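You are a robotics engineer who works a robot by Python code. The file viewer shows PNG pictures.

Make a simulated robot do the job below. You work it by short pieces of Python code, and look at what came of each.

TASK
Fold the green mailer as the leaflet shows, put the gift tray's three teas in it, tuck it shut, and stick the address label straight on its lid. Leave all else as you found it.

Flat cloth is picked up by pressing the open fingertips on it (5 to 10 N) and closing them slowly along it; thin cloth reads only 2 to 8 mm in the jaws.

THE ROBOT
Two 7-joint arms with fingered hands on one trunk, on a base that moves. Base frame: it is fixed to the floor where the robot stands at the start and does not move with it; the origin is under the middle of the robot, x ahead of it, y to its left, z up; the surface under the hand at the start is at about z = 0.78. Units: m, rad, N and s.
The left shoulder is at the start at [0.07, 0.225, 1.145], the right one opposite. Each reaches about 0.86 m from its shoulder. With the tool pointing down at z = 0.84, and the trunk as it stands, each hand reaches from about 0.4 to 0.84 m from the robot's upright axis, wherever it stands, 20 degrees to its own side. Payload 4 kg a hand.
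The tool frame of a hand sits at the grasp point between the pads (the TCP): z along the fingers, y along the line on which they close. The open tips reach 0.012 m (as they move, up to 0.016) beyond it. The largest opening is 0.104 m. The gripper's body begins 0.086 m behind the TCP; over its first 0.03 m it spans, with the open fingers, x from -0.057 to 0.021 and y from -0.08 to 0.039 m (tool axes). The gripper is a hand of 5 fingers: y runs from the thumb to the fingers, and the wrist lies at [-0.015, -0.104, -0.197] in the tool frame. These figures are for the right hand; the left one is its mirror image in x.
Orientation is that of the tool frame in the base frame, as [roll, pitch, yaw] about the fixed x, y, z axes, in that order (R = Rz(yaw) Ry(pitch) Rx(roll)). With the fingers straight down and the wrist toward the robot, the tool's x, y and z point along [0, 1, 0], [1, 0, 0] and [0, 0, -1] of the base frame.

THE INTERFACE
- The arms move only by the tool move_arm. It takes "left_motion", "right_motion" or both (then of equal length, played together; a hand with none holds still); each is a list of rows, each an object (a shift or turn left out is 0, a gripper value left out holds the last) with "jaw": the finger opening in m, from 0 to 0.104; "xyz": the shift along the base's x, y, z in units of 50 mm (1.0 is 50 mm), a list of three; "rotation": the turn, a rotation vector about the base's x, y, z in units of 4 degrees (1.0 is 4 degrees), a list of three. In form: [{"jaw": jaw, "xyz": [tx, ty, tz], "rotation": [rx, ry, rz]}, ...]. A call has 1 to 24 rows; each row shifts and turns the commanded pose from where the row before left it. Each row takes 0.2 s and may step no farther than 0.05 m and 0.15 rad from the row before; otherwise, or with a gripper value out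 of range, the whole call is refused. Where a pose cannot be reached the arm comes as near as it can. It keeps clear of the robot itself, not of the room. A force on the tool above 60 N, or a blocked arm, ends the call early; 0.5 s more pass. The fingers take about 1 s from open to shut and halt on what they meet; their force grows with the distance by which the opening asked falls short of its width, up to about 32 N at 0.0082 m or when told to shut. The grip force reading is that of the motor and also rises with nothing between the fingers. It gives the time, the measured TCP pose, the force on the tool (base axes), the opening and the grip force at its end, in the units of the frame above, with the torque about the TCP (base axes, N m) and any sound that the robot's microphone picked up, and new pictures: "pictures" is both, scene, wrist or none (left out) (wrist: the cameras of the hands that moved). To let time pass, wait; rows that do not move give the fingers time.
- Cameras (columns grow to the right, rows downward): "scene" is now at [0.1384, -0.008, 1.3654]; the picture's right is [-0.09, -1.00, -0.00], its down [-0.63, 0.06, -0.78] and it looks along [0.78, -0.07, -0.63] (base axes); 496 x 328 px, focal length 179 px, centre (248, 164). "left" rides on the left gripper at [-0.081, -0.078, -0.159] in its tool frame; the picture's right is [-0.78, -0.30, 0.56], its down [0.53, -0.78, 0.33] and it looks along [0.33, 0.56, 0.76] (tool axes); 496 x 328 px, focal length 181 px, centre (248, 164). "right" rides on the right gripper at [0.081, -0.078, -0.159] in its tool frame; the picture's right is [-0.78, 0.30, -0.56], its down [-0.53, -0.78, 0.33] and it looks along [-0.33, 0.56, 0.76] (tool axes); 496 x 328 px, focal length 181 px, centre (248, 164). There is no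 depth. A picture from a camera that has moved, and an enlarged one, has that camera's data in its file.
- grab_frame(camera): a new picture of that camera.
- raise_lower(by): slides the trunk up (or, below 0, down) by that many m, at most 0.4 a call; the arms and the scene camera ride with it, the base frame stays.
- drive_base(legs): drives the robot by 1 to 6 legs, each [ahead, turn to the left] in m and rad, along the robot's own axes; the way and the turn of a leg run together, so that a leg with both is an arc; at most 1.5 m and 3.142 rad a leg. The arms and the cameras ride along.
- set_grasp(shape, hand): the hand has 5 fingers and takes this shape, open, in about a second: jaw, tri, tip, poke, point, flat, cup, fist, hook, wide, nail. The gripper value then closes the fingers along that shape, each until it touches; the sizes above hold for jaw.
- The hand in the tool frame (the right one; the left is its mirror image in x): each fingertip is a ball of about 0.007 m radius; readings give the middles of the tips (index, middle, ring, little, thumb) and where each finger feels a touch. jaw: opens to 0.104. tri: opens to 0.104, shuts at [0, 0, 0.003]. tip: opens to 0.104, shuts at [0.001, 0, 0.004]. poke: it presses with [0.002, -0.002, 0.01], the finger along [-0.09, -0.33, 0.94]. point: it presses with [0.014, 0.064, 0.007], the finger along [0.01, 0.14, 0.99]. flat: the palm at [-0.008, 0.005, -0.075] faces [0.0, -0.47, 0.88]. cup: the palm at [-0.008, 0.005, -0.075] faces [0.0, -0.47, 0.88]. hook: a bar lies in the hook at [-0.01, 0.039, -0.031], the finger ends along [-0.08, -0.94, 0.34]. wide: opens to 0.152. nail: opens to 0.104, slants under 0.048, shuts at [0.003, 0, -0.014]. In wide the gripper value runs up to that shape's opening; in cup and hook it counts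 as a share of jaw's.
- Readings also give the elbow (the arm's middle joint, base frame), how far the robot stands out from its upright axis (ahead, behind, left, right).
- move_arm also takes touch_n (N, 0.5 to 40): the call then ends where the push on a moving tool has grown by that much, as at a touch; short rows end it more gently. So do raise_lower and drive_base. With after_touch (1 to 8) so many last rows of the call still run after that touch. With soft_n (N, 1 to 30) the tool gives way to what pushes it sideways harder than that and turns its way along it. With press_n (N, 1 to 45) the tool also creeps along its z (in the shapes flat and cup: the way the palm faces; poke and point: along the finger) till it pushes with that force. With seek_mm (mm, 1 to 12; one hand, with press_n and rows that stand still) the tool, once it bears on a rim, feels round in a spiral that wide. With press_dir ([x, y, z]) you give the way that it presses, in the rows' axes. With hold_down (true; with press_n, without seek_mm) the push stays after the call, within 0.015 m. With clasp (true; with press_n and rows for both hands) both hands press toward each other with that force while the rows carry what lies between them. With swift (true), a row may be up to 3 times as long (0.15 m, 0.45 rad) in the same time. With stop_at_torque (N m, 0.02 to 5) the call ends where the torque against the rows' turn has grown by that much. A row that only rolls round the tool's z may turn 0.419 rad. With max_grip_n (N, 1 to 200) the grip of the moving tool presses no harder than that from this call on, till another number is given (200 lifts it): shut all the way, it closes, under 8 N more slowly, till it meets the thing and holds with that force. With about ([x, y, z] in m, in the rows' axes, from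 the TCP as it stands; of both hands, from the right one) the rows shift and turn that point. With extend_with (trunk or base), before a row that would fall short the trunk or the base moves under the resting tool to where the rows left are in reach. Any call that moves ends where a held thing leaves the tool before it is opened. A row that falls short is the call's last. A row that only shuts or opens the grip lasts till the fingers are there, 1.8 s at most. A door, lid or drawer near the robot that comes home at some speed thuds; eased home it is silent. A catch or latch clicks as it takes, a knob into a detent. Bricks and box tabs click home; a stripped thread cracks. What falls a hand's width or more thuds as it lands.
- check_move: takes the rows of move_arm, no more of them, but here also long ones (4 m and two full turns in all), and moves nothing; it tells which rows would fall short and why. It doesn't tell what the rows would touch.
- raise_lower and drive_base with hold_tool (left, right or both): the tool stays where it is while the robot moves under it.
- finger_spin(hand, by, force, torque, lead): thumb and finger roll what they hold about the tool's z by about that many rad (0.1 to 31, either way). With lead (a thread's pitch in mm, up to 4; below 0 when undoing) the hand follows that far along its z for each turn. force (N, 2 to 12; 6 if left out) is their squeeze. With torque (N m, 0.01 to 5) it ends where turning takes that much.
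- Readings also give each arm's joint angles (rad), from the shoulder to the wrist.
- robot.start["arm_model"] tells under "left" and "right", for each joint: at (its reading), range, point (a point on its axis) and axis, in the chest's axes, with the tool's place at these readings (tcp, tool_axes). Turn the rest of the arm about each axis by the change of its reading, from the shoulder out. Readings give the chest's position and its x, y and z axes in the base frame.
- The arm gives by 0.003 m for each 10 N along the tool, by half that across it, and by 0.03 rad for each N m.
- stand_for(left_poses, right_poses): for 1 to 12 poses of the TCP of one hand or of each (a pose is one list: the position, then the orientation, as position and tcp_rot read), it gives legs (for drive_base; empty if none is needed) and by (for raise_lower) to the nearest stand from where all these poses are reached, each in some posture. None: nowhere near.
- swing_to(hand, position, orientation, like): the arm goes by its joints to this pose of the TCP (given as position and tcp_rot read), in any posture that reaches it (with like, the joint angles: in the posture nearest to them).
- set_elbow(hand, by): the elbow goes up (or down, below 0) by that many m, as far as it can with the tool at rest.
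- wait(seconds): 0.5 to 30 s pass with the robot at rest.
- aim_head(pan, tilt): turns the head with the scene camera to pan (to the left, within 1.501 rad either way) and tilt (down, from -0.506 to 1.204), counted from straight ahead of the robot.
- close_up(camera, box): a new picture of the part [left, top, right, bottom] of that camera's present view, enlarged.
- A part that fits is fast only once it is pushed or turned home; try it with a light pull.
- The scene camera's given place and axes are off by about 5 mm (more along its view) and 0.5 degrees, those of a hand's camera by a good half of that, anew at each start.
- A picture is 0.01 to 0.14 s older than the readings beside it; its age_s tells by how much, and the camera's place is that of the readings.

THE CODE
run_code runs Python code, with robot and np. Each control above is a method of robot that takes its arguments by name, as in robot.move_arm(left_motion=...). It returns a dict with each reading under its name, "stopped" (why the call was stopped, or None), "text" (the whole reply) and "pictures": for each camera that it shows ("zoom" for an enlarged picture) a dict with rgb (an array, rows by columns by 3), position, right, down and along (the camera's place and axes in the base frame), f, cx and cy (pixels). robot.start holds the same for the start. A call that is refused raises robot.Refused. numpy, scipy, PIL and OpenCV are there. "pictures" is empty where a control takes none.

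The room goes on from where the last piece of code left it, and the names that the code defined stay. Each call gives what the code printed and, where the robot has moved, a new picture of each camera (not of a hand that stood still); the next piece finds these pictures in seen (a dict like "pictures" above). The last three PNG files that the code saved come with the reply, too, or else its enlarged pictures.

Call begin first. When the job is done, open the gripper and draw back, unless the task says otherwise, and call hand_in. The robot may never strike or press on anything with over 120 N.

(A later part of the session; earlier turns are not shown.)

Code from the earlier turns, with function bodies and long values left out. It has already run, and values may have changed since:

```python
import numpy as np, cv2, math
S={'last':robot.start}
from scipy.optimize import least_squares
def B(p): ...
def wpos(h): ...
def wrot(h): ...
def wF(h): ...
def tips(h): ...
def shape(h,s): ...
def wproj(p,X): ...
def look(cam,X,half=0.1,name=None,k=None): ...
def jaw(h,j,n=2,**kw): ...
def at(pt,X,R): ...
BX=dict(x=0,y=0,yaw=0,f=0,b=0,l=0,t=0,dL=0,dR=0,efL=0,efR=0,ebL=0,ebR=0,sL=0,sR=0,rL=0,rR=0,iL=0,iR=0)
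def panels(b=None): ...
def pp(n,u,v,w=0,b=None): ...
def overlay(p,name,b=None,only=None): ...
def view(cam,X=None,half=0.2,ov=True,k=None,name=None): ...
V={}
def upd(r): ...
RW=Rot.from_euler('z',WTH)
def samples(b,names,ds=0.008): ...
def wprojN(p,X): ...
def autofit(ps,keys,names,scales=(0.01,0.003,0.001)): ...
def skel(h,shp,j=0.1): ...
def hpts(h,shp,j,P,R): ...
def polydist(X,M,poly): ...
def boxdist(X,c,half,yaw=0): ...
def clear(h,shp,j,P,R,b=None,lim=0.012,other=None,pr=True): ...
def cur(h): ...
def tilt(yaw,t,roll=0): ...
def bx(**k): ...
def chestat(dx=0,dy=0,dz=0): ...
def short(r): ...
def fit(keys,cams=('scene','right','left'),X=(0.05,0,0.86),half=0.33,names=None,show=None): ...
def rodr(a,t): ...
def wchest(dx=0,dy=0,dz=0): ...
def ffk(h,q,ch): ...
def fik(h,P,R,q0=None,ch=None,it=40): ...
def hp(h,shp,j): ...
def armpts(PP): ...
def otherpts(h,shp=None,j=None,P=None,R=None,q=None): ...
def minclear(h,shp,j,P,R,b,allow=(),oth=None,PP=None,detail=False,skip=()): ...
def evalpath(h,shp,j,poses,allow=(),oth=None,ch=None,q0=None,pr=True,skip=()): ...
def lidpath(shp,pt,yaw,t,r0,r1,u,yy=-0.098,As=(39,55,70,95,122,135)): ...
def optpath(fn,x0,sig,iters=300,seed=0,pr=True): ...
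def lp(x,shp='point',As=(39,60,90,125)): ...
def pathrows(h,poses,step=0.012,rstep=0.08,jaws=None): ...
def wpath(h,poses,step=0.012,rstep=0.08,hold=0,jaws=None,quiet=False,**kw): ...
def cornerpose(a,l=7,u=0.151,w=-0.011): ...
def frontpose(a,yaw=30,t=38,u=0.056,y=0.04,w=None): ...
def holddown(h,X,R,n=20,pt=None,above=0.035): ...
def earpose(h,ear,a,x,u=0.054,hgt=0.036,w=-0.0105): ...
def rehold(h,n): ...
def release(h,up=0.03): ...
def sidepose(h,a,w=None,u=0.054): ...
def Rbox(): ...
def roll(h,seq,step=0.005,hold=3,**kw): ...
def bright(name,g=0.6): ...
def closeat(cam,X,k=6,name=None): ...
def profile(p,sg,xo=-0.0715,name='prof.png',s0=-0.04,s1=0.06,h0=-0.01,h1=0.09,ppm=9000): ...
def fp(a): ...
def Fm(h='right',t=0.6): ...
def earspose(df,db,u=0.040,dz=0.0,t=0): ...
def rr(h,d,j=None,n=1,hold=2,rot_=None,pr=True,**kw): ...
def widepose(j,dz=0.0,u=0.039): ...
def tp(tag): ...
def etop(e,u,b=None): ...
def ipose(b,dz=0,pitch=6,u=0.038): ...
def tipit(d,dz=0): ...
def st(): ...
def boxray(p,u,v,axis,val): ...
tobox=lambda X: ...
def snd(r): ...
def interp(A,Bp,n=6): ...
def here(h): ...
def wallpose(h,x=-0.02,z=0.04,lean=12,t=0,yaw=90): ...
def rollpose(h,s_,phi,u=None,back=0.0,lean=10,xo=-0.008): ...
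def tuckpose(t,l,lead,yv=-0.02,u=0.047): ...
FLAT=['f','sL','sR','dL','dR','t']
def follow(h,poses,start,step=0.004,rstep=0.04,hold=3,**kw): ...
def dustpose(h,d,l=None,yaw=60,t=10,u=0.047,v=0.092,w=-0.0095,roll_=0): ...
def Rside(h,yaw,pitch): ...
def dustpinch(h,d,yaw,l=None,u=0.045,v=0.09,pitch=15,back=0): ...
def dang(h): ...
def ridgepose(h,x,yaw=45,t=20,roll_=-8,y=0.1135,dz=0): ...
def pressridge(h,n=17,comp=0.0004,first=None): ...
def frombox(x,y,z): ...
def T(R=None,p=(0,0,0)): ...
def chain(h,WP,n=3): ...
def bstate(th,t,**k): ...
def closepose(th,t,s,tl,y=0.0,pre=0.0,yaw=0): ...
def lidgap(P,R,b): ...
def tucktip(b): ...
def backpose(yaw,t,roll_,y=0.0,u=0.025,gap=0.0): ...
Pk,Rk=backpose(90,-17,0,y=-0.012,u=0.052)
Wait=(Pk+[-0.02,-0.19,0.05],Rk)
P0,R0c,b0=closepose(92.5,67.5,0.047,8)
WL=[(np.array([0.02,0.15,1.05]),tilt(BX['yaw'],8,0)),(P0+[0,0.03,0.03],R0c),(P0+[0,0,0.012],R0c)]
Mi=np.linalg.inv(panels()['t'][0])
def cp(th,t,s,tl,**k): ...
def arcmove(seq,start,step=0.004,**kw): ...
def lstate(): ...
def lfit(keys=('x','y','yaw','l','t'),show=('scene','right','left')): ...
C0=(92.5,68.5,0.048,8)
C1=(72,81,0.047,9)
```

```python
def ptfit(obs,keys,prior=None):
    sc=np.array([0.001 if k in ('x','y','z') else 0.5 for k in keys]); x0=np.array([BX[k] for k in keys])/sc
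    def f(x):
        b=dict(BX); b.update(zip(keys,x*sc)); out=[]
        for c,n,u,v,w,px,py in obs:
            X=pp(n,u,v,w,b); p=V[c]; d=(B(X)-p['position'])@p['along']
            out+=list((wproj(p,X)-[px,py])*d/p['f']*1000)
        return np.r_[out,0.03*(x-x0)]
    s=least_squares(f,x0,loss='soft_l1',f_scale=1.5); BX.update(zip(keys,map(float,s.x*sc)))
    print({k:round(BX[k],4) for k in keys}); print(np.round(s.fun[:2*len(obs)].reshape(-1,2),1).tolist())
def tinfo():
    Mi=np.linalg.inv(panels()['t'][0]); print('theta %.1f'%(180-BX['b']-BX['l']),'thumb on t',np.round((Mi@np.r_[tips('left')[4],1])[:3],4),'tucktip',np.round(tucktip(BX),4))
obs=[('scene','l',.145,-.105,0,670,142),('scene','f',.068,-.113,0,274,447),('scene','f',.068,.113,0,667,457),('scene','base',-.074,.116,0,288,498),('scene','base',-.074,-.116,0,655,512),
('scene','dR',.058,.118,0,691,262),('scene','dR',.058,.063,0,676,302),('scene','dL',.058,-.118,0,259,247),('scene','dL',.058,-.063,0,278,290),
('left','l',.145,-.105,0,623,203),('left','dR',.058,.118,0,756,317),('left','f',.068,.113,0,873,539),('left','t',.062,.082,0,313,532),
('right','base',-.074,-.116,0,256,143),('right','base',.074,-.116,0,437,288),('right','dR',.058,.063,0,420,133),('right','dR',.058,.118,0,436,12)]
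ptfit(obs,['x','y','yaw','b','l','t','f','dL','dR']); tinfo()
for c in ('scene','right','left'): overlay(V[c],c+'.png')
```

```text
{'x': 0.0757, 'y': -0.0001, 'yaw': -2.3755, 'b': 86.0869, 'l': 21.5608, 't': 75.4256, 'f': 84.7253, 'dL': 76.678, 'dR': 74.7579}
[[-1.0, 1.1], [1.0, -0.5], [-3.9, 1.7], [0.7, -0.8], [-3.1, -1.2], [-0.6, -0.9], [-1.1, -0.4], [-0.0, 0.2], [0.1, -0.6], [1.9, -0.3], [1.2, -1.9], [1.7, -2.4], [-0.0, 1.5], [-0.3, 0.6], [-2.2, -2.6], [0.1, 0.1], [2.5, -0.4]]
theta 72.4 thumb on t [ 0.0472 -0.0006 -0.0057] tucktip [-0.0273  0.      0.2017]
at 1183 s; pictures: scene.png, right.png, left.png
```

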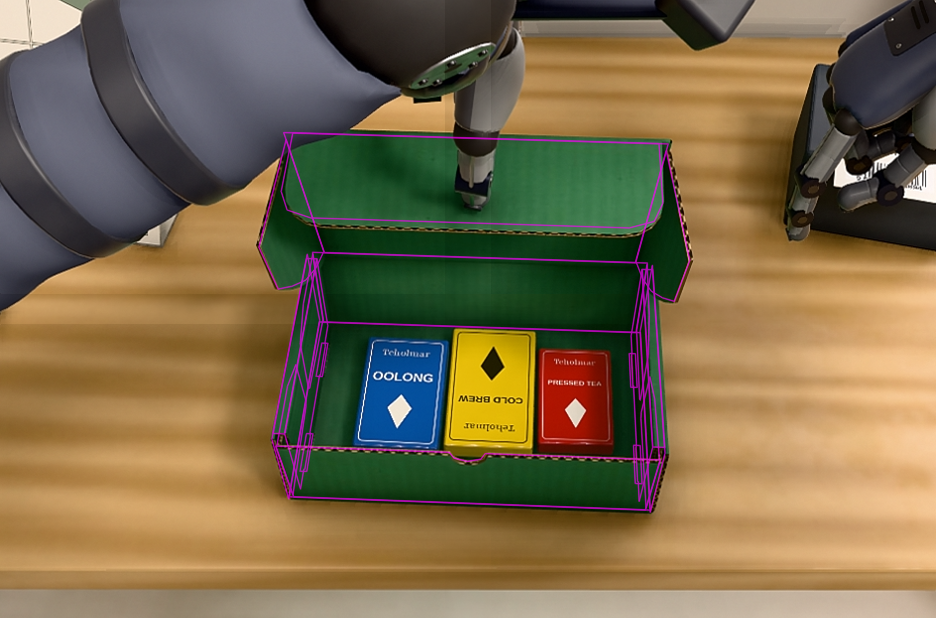

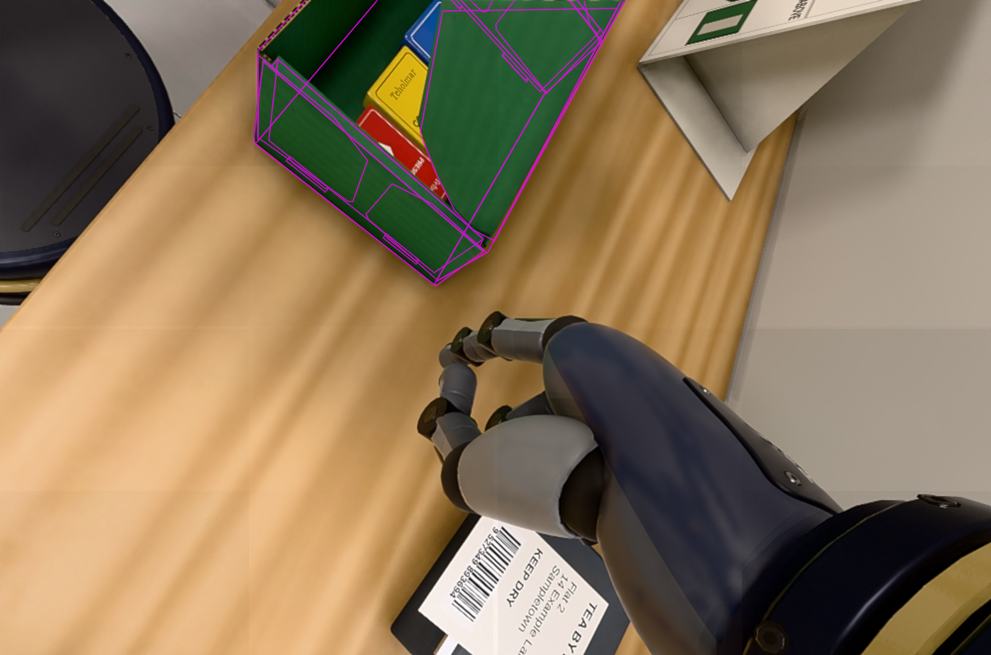

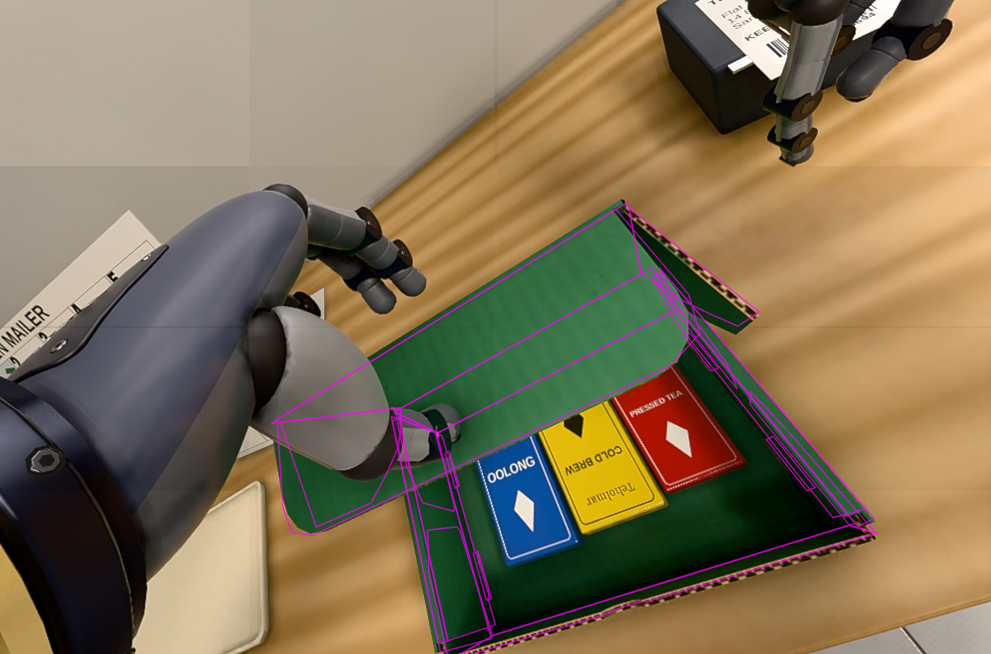

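```python
BX.update(x=0.0765,y=-0.0005,yaw=-2.6,b=85.7,f=83.5,dL=78,dR=77)
C2=(65,83.5,0.0465,10); arcmove([C2],C1); lstate()
C3=(58,86,0.046,12); arcmove([C3],C2); lstate()
BX.update(l=180-58-BX['b'],t=84)
view('scene',(0.07,0,0.88),0.2); view('right',(0.1,-0.1,0.87),0.14); view('left',(0.07,-0.03,0.9),0.18); tinfo()
```

```text
left err [ 0.0013 -0.0004  0.0012] q [ 1.12  0.3  -1.1   1.92  0.43 -1.74  1.14]
F [ 0.1 -0.1  2.8] touch [None, None, None, None, [-0.0042, -0.0358, 0.0122]] gap 0.049 g 0.0
left err [ 0.0012 -0.0005  0.005 ] q [ 1.09  0.33 -1.15  1.99  0.36 -1.73  1.19]
F [ 3.2 -0.4  7.2] touch [[-0.0097, 0.0296, 0.0046], [0.0078, 0.0307, 0.0041], None, None, [0.0029, -0.0312, 0.0095]] gap 0.052 g 6.5
theta 58.0 thumb on t [ 0.0407 -0.0013 -0.01  ] tucktip [-0.0535  0.      0.1626]
at 1187 s; pictures: scene, left, scene.png, right.png, left.png
```

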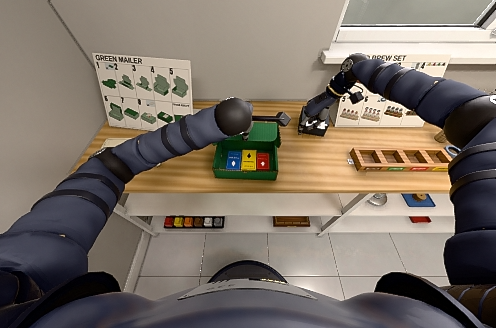

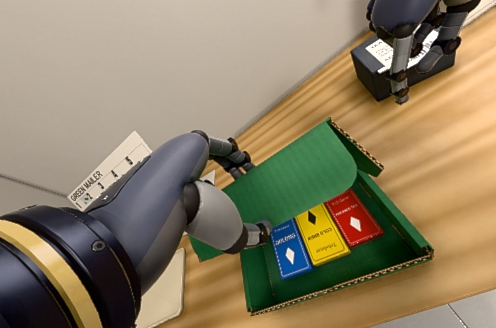

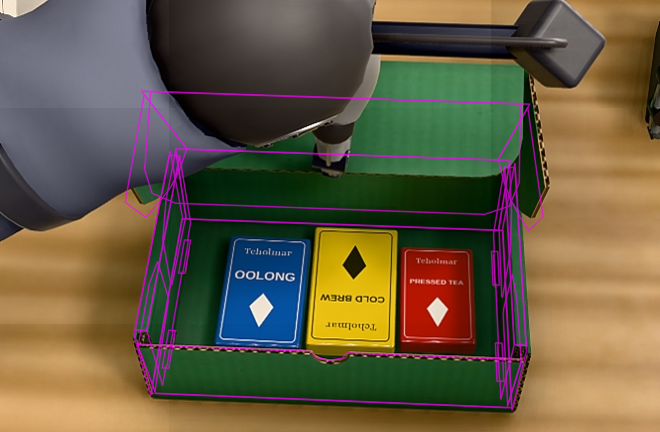

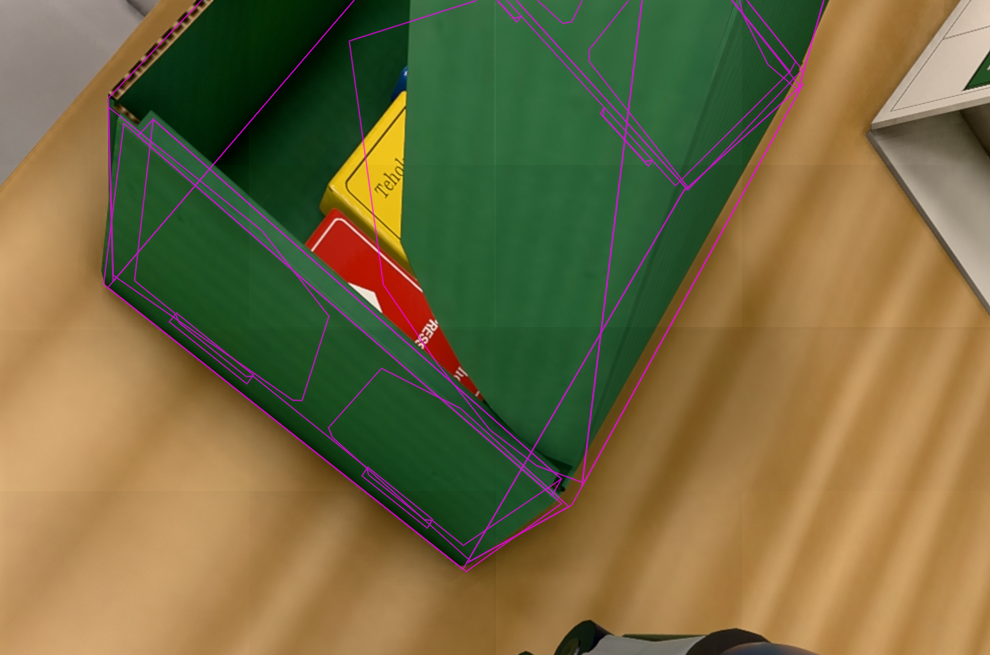

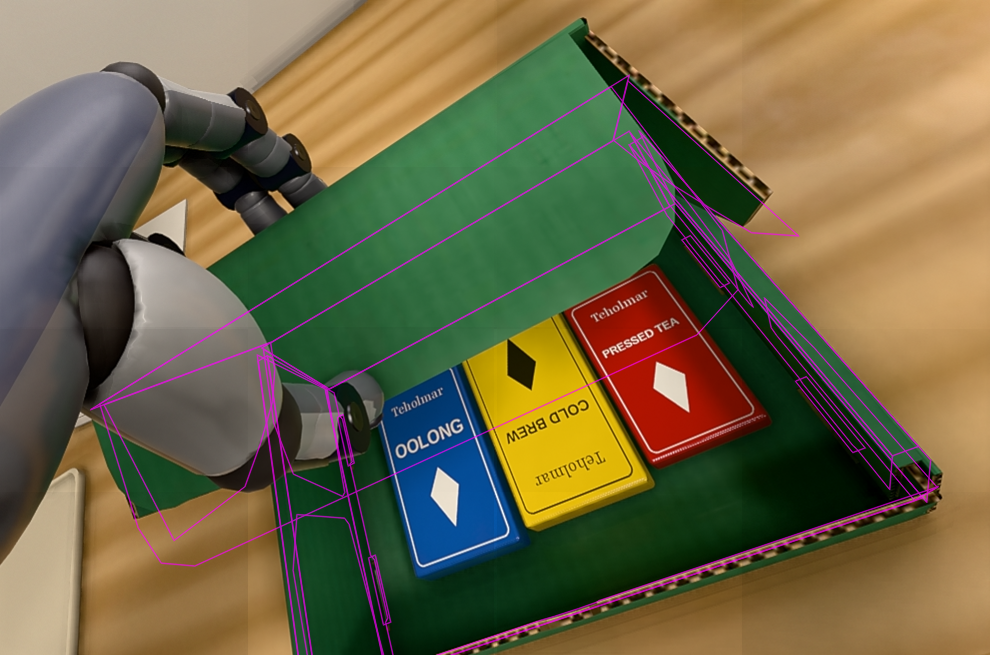

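```python
obs=[('left','l',.145,-.105,0,584,21),('left','dR',.058,.118,0,770,197),('left','dR',.058,.063,0,749,222),('scene','dR',.058,.118,0,548,189),('scene','dR',.058,.063,0,533,216),('right','dR',.058,.063,0,401,242),('right','base',-.074,-.116,0,103,282),('right','base',.074,-.116,0,462,567),('scene','base',-.074,.116,0,152,395),('scene','base',-.074,-.116,0,513,410),('scene','t',.062,-.082,0,487,177),('left','t',.062,-.082,0,651,263)]
ptfit(obs,['x','y','yaw','b','l','t','dR']); tinfo()
p=closeat('right',pp('rR',0.003,-0.055,0),6,'a.png') if False else None
look('right',frombox(0.055,-0.112,0.07),0.03,'a.png',k=6)
look('scene',frombox(0.05,-0.112,0.07),0.03,'b.png',k=6)
look('left',frombox(0.05,-0.112,0.07),0.03,'c.png',k=6);
```

```text
{'x': 0.0749, 'y': -0.0005, 'yaw': -2.5211, 'b': 90.5349, 'l': 21.8699, 't': 89.191, 'dR': 77.6371}
[[1.0, -0.5], [0.4, -1.9], [-0.3, -0.5], [-1.0, -0.7], [-1.2, 1.9], [-1.0, 0.5], [0.2, 0.9], [-0.7, -0.1], [-0.7, 0.4], [-0.6, -0.2], [0.1, -0.2], [-0.2, 0.7]]
theta 67.6 thumb on t [ 0.0588 -0.0012 -0.0016] tucktip [-0.0395 -0.      0.1782]
at 1187 s; pictures: a.png, b.png, c.png
```

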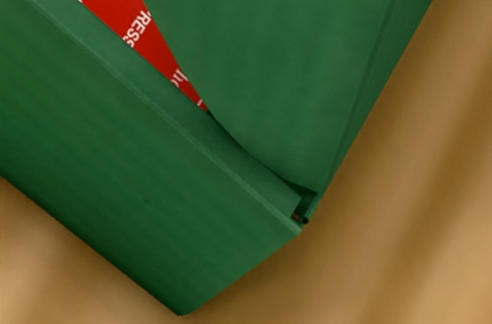

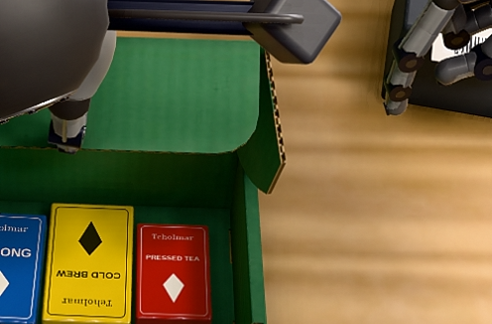

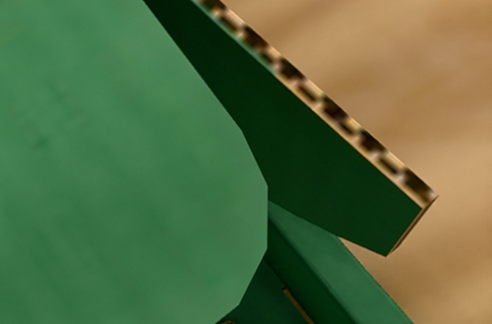

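```python
BX.update(x=0.0760,y=-0.0005,yaw=-2.6,b=85.7)
arcmove([C2],C3); lstate()
arcmove([C1,(80,75,0.048,8),(88,69,0.049,8)],C2); lstate()
rr('left',[0,0,0.04],n=5)
BX.update(l=4,t=67.5)
fit(['x','y','yaw','b','l','t','dL','dR'],X=(0.08,0,0.92),half=0.33)
```

```text
left err [0.0007 0.0001 0.0021] q [ 1.12  0.3  -1.11  1.92  0.44 -1.74  1.15]
F [ 0.1  1.4 -1.2] touch [[-0.0084, 0.0278, 0.004], [0.0089, 0.028, 0.0041], None, None, [0.0036, -0.034, 0.0102]] gap 0.051 g 4.3
   >> ['stopped in row 9 (left hand): the held thing left the tool; the commanded pose is now the measured one']
!! stopped in row 9 (left hand): the held thing left the tool; the commanded pose is now the measured one
left err [-0.0391  0.0018 -0.023 ] q [ 1.17  0.28 -1.07  1.83  0.48 -1.73  1.09]
F [ 0.2 -0.5  0.8] touch [None, None, None, None, [0.0017, -0.0353, 0.0108]] gap 0.0508 g 0.0
left [ 0.0998 -0.0017  1.0427] F [ 0.6  0.7 -0.6] gap 0.05 g 0.1 touch None  
{'x': 0.079, 'y': -0.0024, 'yaw': -3.0486, 'b': 94.7203, 'l': 2.2269, 't': 44.7143, 'dL': 77.6877, 'dR': 80.2985} inliers 0.40
at 1194 s; pictures: scene, left, scene.png, right.png, left.png
```

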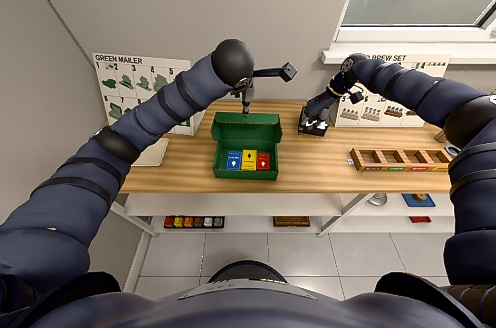

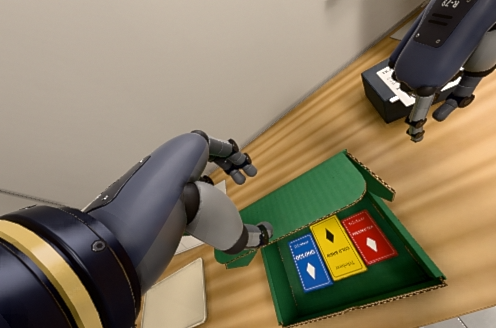

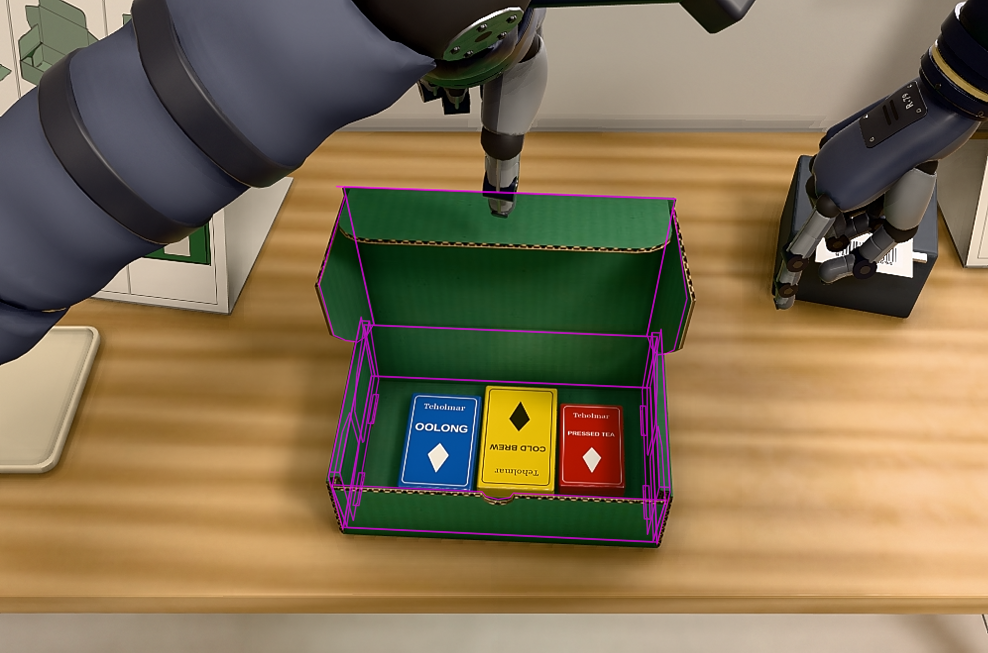

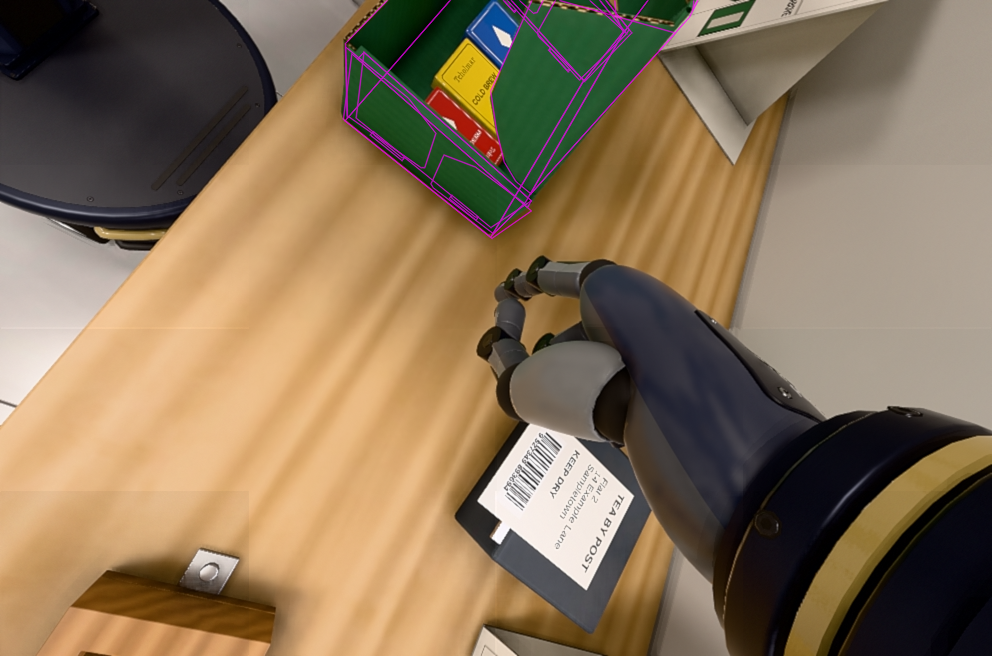

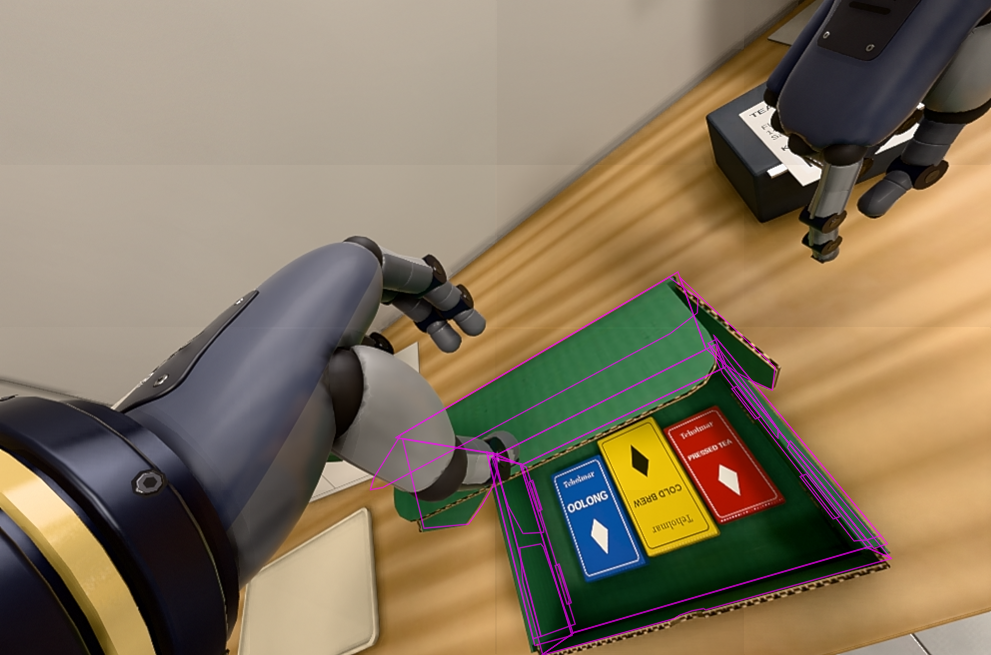

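```python
BX.update(x=0.0765,y=-0.001,yaw=-2.8,b=86,l=11,t=73,dL=78,dR=78)
autofit([V[c] for c in ('scene','right','left')],['x','y','yaw','l','t','dL','dR'],FLAT,scales=(0.003,0.001))
for c in ('scene','left'): overlay(V[c],c+'.png')
tinfo()
```

```text
{'x': 0.0789, 'y': -0.0025, 'yaw': -3.1766, 'l': 17.4165, 't': 59.7901, 'dL': 76.2397, 'dR': 80.5367} inliers 0.42
theta 76.6 thumb on t [ 0.0674  0.0013 -0.0264] tucktip [-0.0143  0.      0.2258]
at 1194 s; pictures: scene.png, left.png
```

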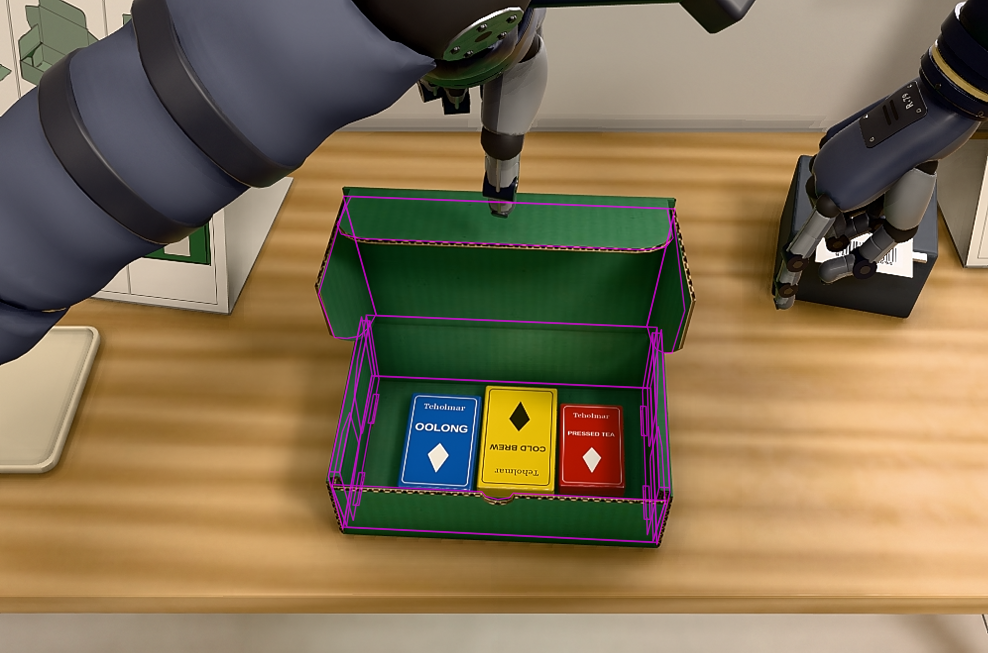

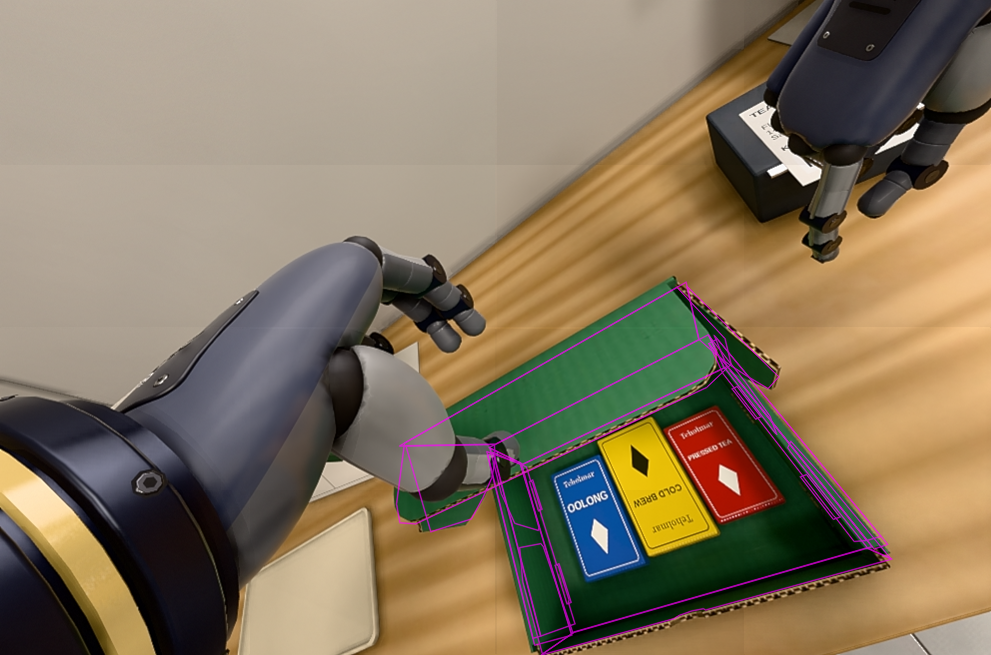

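```python
obs=[('scene','l',.1465,-.105,-.0015,676,199),('scene','l',.1465,.105,-.0015,344,187),('scene','f',.068,-.113,0,331,488),('scene','f',.068,.113,0,669,498),('scene','base',-.0755,.116,-.001,343,532),('scene','base',-.0755,-.116,-.001,660,546),
('scene','dR',.058,.118,0,693,297),('scene','dR',.058,.063,0,680,349),('scene','dL',.058,-.118,0,318,286),('scene','dL',.058,-.063,0,334,337),('scene','t',.062,.082,0,368,242),('scene','t',.062,-.082,0,638,252),
('left','l',.1465,-.105,-.0015,675,278),('left','dR',.058,.118,0,778,371),('left','dR',.058,.063,0,774,387),('left','dL',.058,-.118,0,421,530),('left','dL',.058,-.063,0,469,525),('left','f',.068,.113,0,887,566),('left','t',.062,-.082,0,697,393),
('right','base',-.0755,-.1175,-.001,344,118),('right','base',.0755,-.1175,-.001,492,237),('right','dR',.058,.063,0,492,95),('right','dR',.058,.118,0,530,3),('right','l',0,-.105,0,531,199)]
BX.update(x=0.0765,y=-0.001,yaw=-2.8,b=86,l=11,t=73,dL=78,dR=78)
ptfit(obs,['x','y','yaw','b','l','t','f','dL','dR']); tinfo()
for c in ('scene','right','left'): overlay(V[c],c+'.png')
```

```text
{'x': 0.0777, 'y': -0.0015, 'yaw': -2.8404, 'b': 92.1064, 'l': 6.1617, 't': 72.0119, 'f': 83.695, 'dL': 77.8115, 'dR': 76.9119}
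[[-1.5, -1.3], [-1.5, -0.9], [-0.5, -0.9], [-2.7, 2.0], [-0.7, -0.2], [-2.9, -0.3], [-1.5, 1.8], [-1.8, 0.4], [-0.2, 0.2], [-0.7, -0.3], [-3.6, 0.3], [2.1, 0.3], [0.2, -3.4], [1.0, -2.8], [0.5, -0.2], [2.7, 0.5], [-0.2, -0.3], [2.5, -3.2], [2.2, -3.0], [-1.9, 1.7], [-1.3, 1.3], [-1.2, 1.5], [0.6, -1.1], [1.2, -2.5]]
theta 81.7 thumb on t [ 0.0675  0.0004 -0.0312] tucktip [-0.0104 -0.      0.2209]
at 1194 s; pictures: scene.png, right.png, left.png
```

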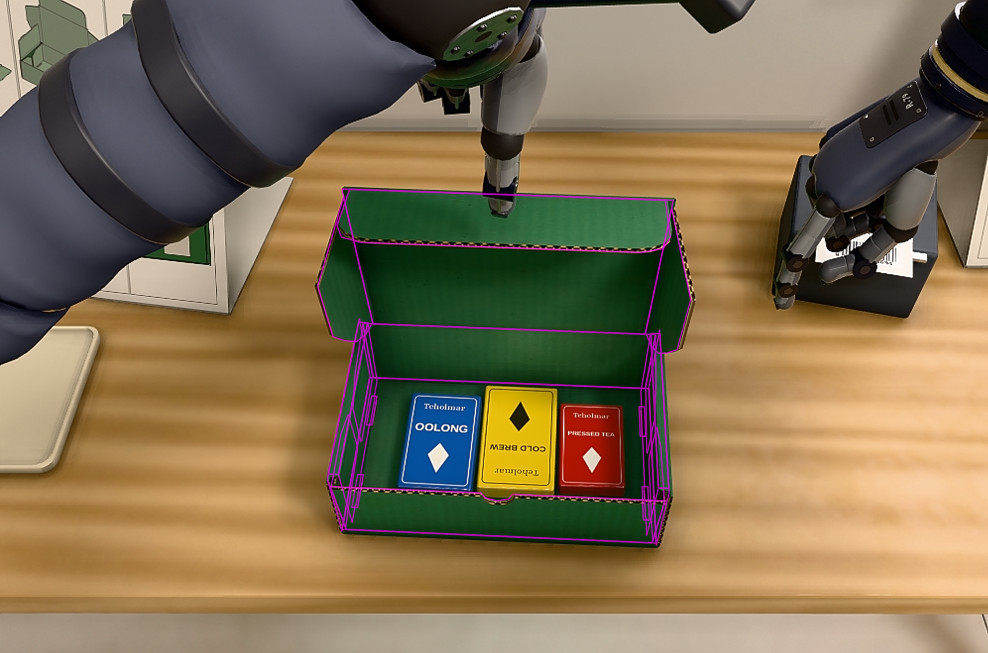

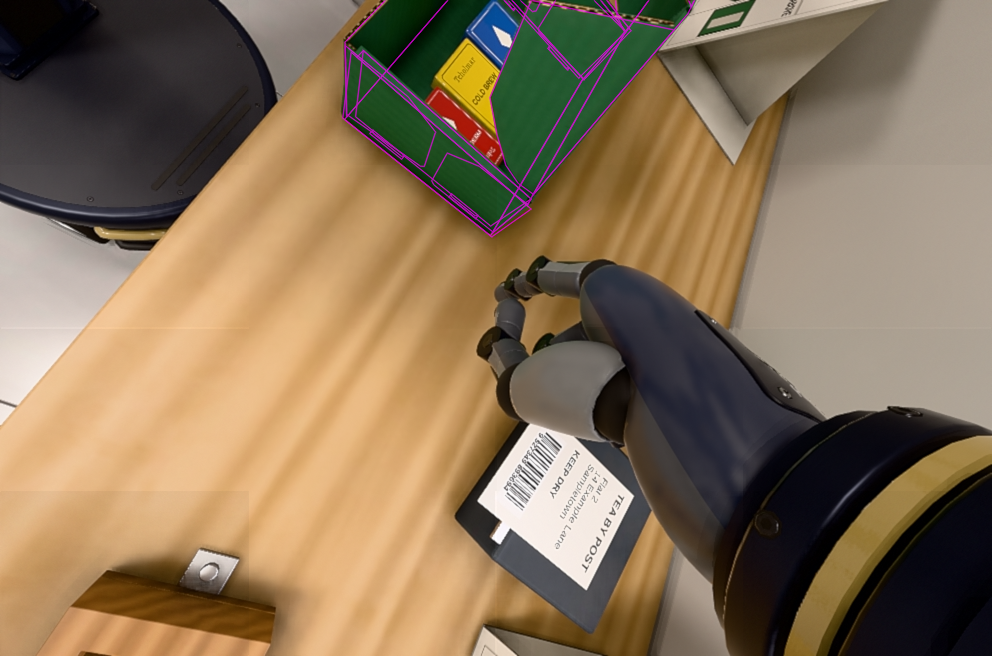

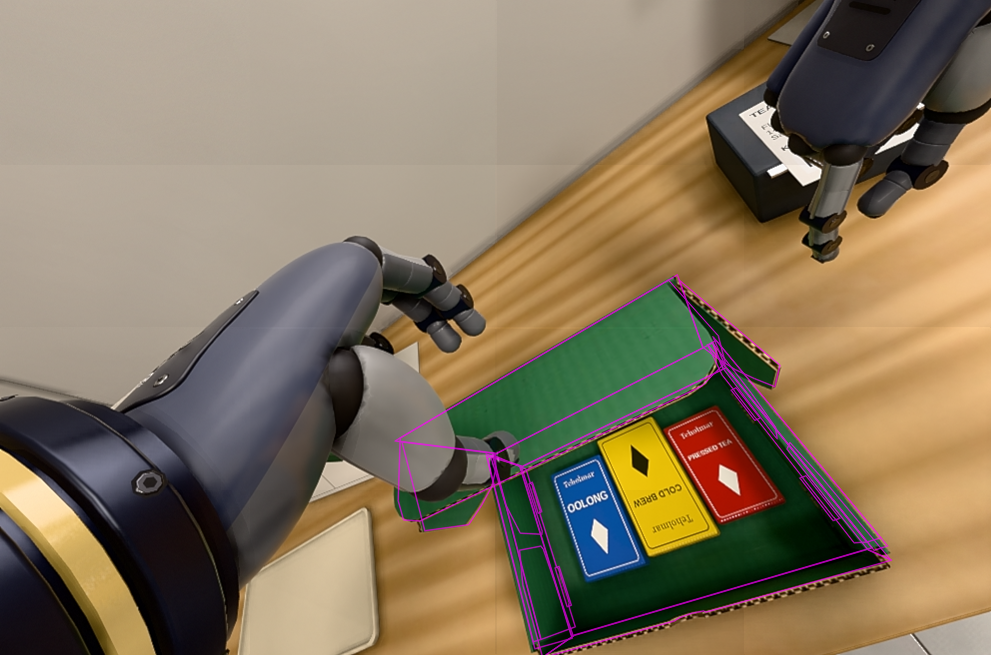

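```python
shape('right','tri'); jaw('right',0.075,4,max_grip_n=30); jaw('left',0.075,4,max_grip_n=30)
TB={}
for h in ('left','right'):
    TB[h]=wrot(h).inv().apply(np.array(tips(h))[4]-wpos(h)); print(h,S[h+'_finger_gap'],np.round(TB[h],4))
def flappose(h,th,d,u=0.028,v=0.108,yaw=80,tl=50,roll_=0,gap=0.0):
    sg=1 if h=='left' else -1; n='dL' if sg>0 else 'dR'
    b=bstate(th,BX['t'],dL=d,dR=d); R=tilt(BX['yaw']-sg*yaw,tl,roll_*sg)
    return (at(TB[h],pp(n,u,-sg*v,-0.0085-gap,b),R),R,b)
SEQ=[(81.7,77.5),(81.7,100),(70,100),(55,100),(42,100),(30,100)]
for h,o in (('left','right'),('right','left')):
    n='dL' if h=='left' else 'dR'
    print(h); 
    for th,d in SEQ:
        Po,Ro,_=flappose(o,th,d)
        evalpath(h,'tri',0.075,[flappose(h,th,d)],allow=[('thumb',n)],oth=otherpts(o,'tri',0.075,Po,Ro))
```

```text
left 0.0739 [ 0.0003 -0.0452  0.0033]
right 0.0749 [ 0.0005 -0.045   0.0032]
left
[0.117 0.09  0.989] q [ 0.72  0.47 -0.39  1.31  2.04 -1.26 -1.23] e 0.0000 ['index-t 16', 'middle-l 20', 'ring-dL 28', 'flange-leaflet 57']
[0.113 0.079 0.988] q [ 0.71  0.47 -0.4   1.34  2.04 -1.23 -1.22] e 0.0000 ['index-t 15', 'ring-l 16', 'ring-dL 22', 'flange-leaflet 61']
[0.093 0.08  0.977] q [ 0.65  0.5  -0.4   1.43  2.06 -1.19 -1.22] e 0.0000 ['ring-l 14', 'index-t 15', 'ring-dL 19', 'index-OTHER 78']
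[0.072 0.081 0.958] q [ 0.57  0.54 -0.41  1.5   2.08 -1.16 -1.25] e 0.0000 ['index-t 13', 'index-l 13', 'ring-dL 21', 'thumb-rL 63']
[0.058 0.082 0.936] q [ 0.51  0.57 -0.43  1.52  2.11 -1.13 -1.31] e 0.0001 ['index-l 16', 'index-t 17', 'ring-dL 26', 'thumb-rL 42']
[0.05  0.082 0.915] q [ 0.47  0.57 -0.44  1.52  2.13 -1.12 -1.37] e 0.0002 ['thumb-l 17', 'thumb-rL 20', 'thumb-iL 21', 'thumb-sL 22']
right
[ 0.109 -0.096  0.989] q [ 0.83  0.75 -0.83  1.47  2.44 -0.87 -1.38] e 0.0003 ['index-t 16', 'middle-l 20', 'ring-dR 28', 'thumb-rR 94']
[ 0.106 -0.085  0.988] q [ 0.84  0.74 -0.85  1.49  2.43 -0.83 -1.37] e 0.0003 ['index-t 15', 'ring-l 16', 'ring-dR 22', 'index-OTHER 78']
[ 0.086 -0.084  0.977] q [ 0.78  0.77 -0.84  1.57  2.43 -0.8  -1.38] e 0.0003 ['ring-l 14', 'index-t 15', 'ring-dR 19', 'index-OTHER 78']
[ 0.065 -0.083  0.957] q [ 0.68  0.79 -0.8   1.63  2.41 -0.78 -1.41] e 0.0002 ['index-t 13', 'index-l 13', 'ring-dR 21', 'thumb-rR 63']
[ 0.051 -0.083  0.936] q [ 0.63  0.81 -0.82  1.65  2.45 -0.75 -1.48] e 0.0003 ['index-l 16', 'index-t 17', 'ring-dR 27', 'thumb-rR 42']
[ 0.042 -0.082  0.914] q [ 0.58  0.8  -0.81  1.65  2.45 -0.76 -1.53] e 0.0003 ['thumb-l 17', 'thumb-rR 20', 'thumb-iR 21', 'thumb-sR 22']
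at 1197 s; pictures: scene, right, left
```

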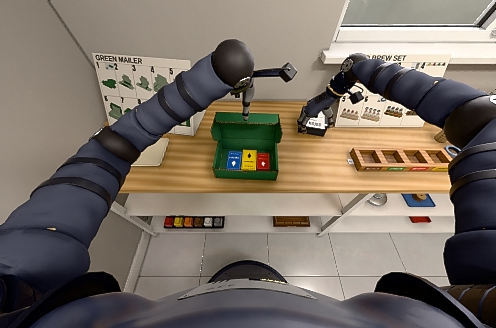

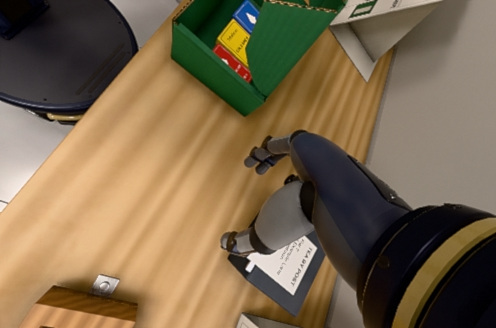

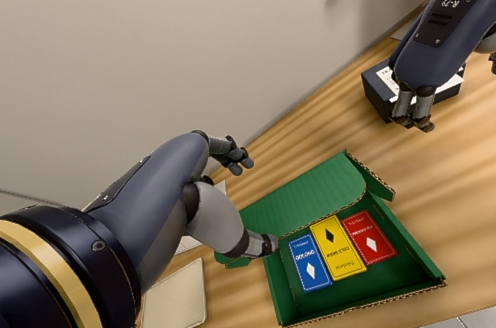

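```python
fp=lambda h,th,d,**k: flappose(h,th,d,yaw=73,**k)
PL,RL,_=fp('left',81.7,77.5,gap=0.015); PR,RR,_=fp('right',81.7,77.5,gap=0.015)
WL=[(np.array([0.09,0.10,1.06]),tilt(-25,15,0)),(np.array([0.095,0.15,1.03]),tilt(-60,40,0)),(PL,RL)]
WR=[(np.array([0.12,-0.21,0.97]),tilt(75,15,0)),(PR+[0,-0.03,0.005],RR),(PR,RR)]
wl=evalpath('left','tri',0.075,chain('left',WL,3),pr=False); wr=evalpath('right','tri',0.075,chain('right',WR,3),pr=False); print(wl,wr)
if min(wl,wr)>0.008:
    wpath('left',WL,step=0.02,rstep=0.1,hold=2); wpath('right',WR,step=0.02,rstep=0.1,hold=2)
    for h,n in (('left','dL'),('right','dR')):
        print(h,np.round((np.linalg.inv(panels()[n][0])@np.r_[tips(h)[4],1])[:3],4))
    view('scene',(0.08,0,0.92),0.28); view('left',(0.09,0.1,0.9),0.15); view('right',(0.09,-0.1,0.9),0.15)
```

```text
0.01537012907015729 0.015360015086984372
left P [0.1244 0.1024 0.9883] F [ 0.1  0.4 -0.1] touch None q [ 0.71  0.59 -0.49  1.4   2.13 -1.06 -1.24]
right P [ 0.1153 -0.1146  0.9884] F [ 0.   0.3 -0.2] touch None q [ 0.81  0.82 -0.83  1.55  2.44 -0.73 -1.35]
left [ 0.0273 -0.107  -0.021 ]
right [ 0.0279  0.1072 -0.0258]
at 1205 s; pictures: scene, right, left, scene.png, left.png, right.png
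```

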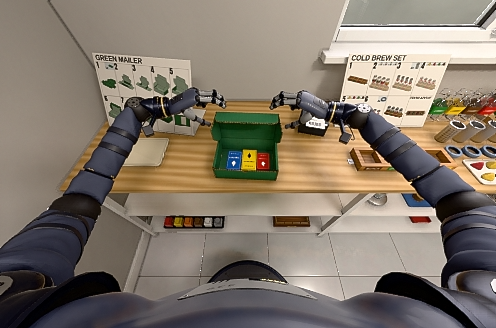

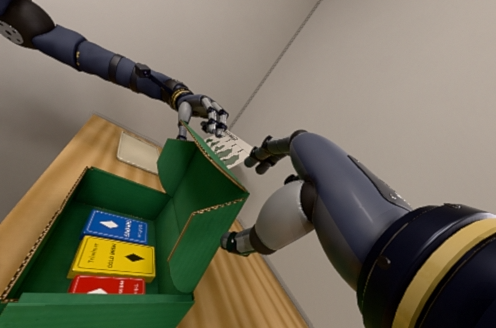

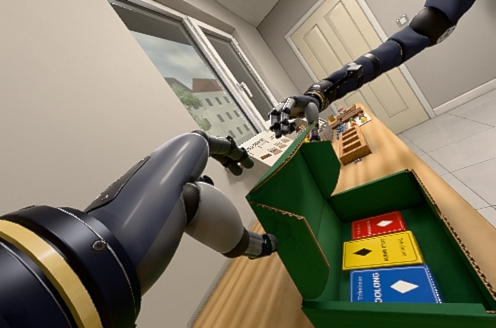

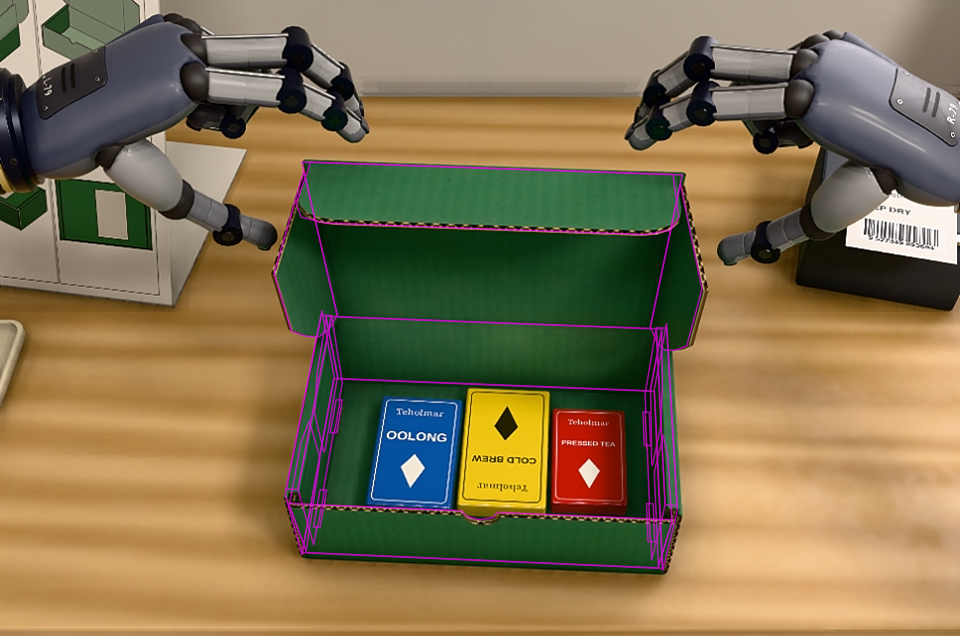

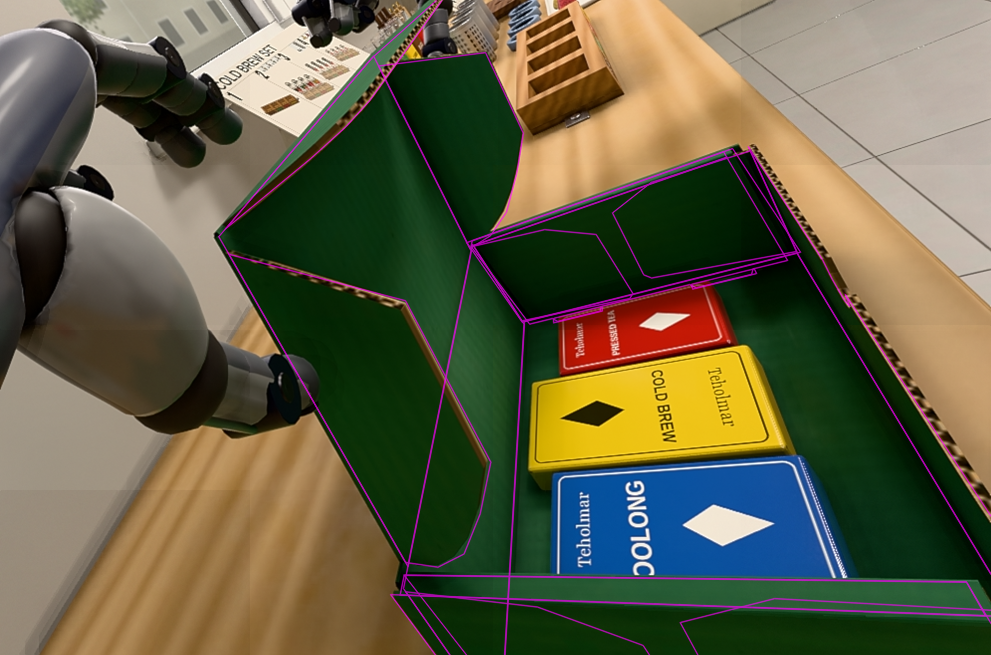

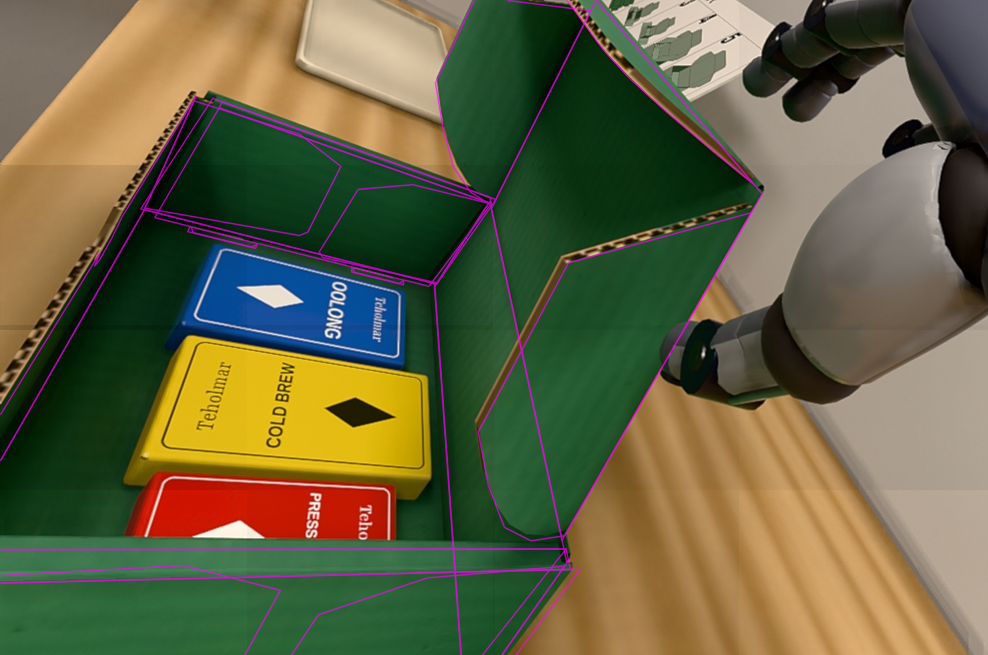

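```python
def row_between(A,Bp):
    d=(B(Bp[0])-B(A[0]))/0.05; rv=((RW*Bp[1])*(RW*A[1]).inv()).as_rotvec()/np.radians(4)
    return {'xyz':[float(x) for x in d],'rotation':[float(x) for x in rv]}
def two(Ls,Rs,hold=3,**kw):
    """lists of poses, first = start"""
    rl=[row_between(Ls[i],Ls[i+1]) for i in range(len(Ls)-1)]+[{}]*hold
    rr_=[row_between(Rs[i],Rs[i+1]) for i in range(len(Rs)-1)]+[{}]*hold
    for i in range(0,len(rl),24):
        r=upd(robot.move_arm(left_motion=rl[i:i+24],right_motion=rr_[i:i+24],**kw)); snd(r)
        if r['stopped']: print('!!',r['stopped']); break
    for h,P_ in (('left',Ls),('right',Rs)): print(h,'err',np.round(wpos(h)-P_[-1][0],4),'F',np.round(wF(h),1),'touch',S.get(h+'_touch'))
    return r
def flapmove(a,b_,n,**kw):
    S_=[np.array(a)+(np.array(b_)-np.array(a))*k/n for k in range(n+1)]
    return two([fp('left',s[0],s[1],gap=s[2]) for s in S_],[fp('right',s[0],s[1],gap=s[2]) for s in S_],**kw)
flapmove((81.7,77.5,0.015),(81.7,77.5,0.0),4,hold=1)
flapmove((81.7,77.5,0.0),(81.7,101,0.0),6)
BX.update(dL=97,dR=97)
view('scene',(0.08,0,0.92),0.28); view('left',(0.09,0.1,0.9),0.15); view('right',(0.09,-0.1,0.9),0.15);
```

```text
left err [-0.      0.     -0.0006] F [ 1.1  0.9 -0.4] touch [None, None, None, None, [-0.0031, -0.0428, 0.008]]
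right err [ 0.0005 -0.0002  0.0002] F [-0.8 -0.3 -0.1] touch None
left err [ 0.0003 -0.0008 -0.0023] F [0.4 2.2 1.1] touch [None, None, None, None, [-0.0011, -0.0415, 0.0076]]
right err [ 0.0013 -0.0009  0.0001] F [ 0.7 -2.  -0.3] touch [None, None, None, None, [0.0003, -0.041, 0.0076]]
at 1209 s; pictures: scene, right, left, scene.png, left.png, right.png
```

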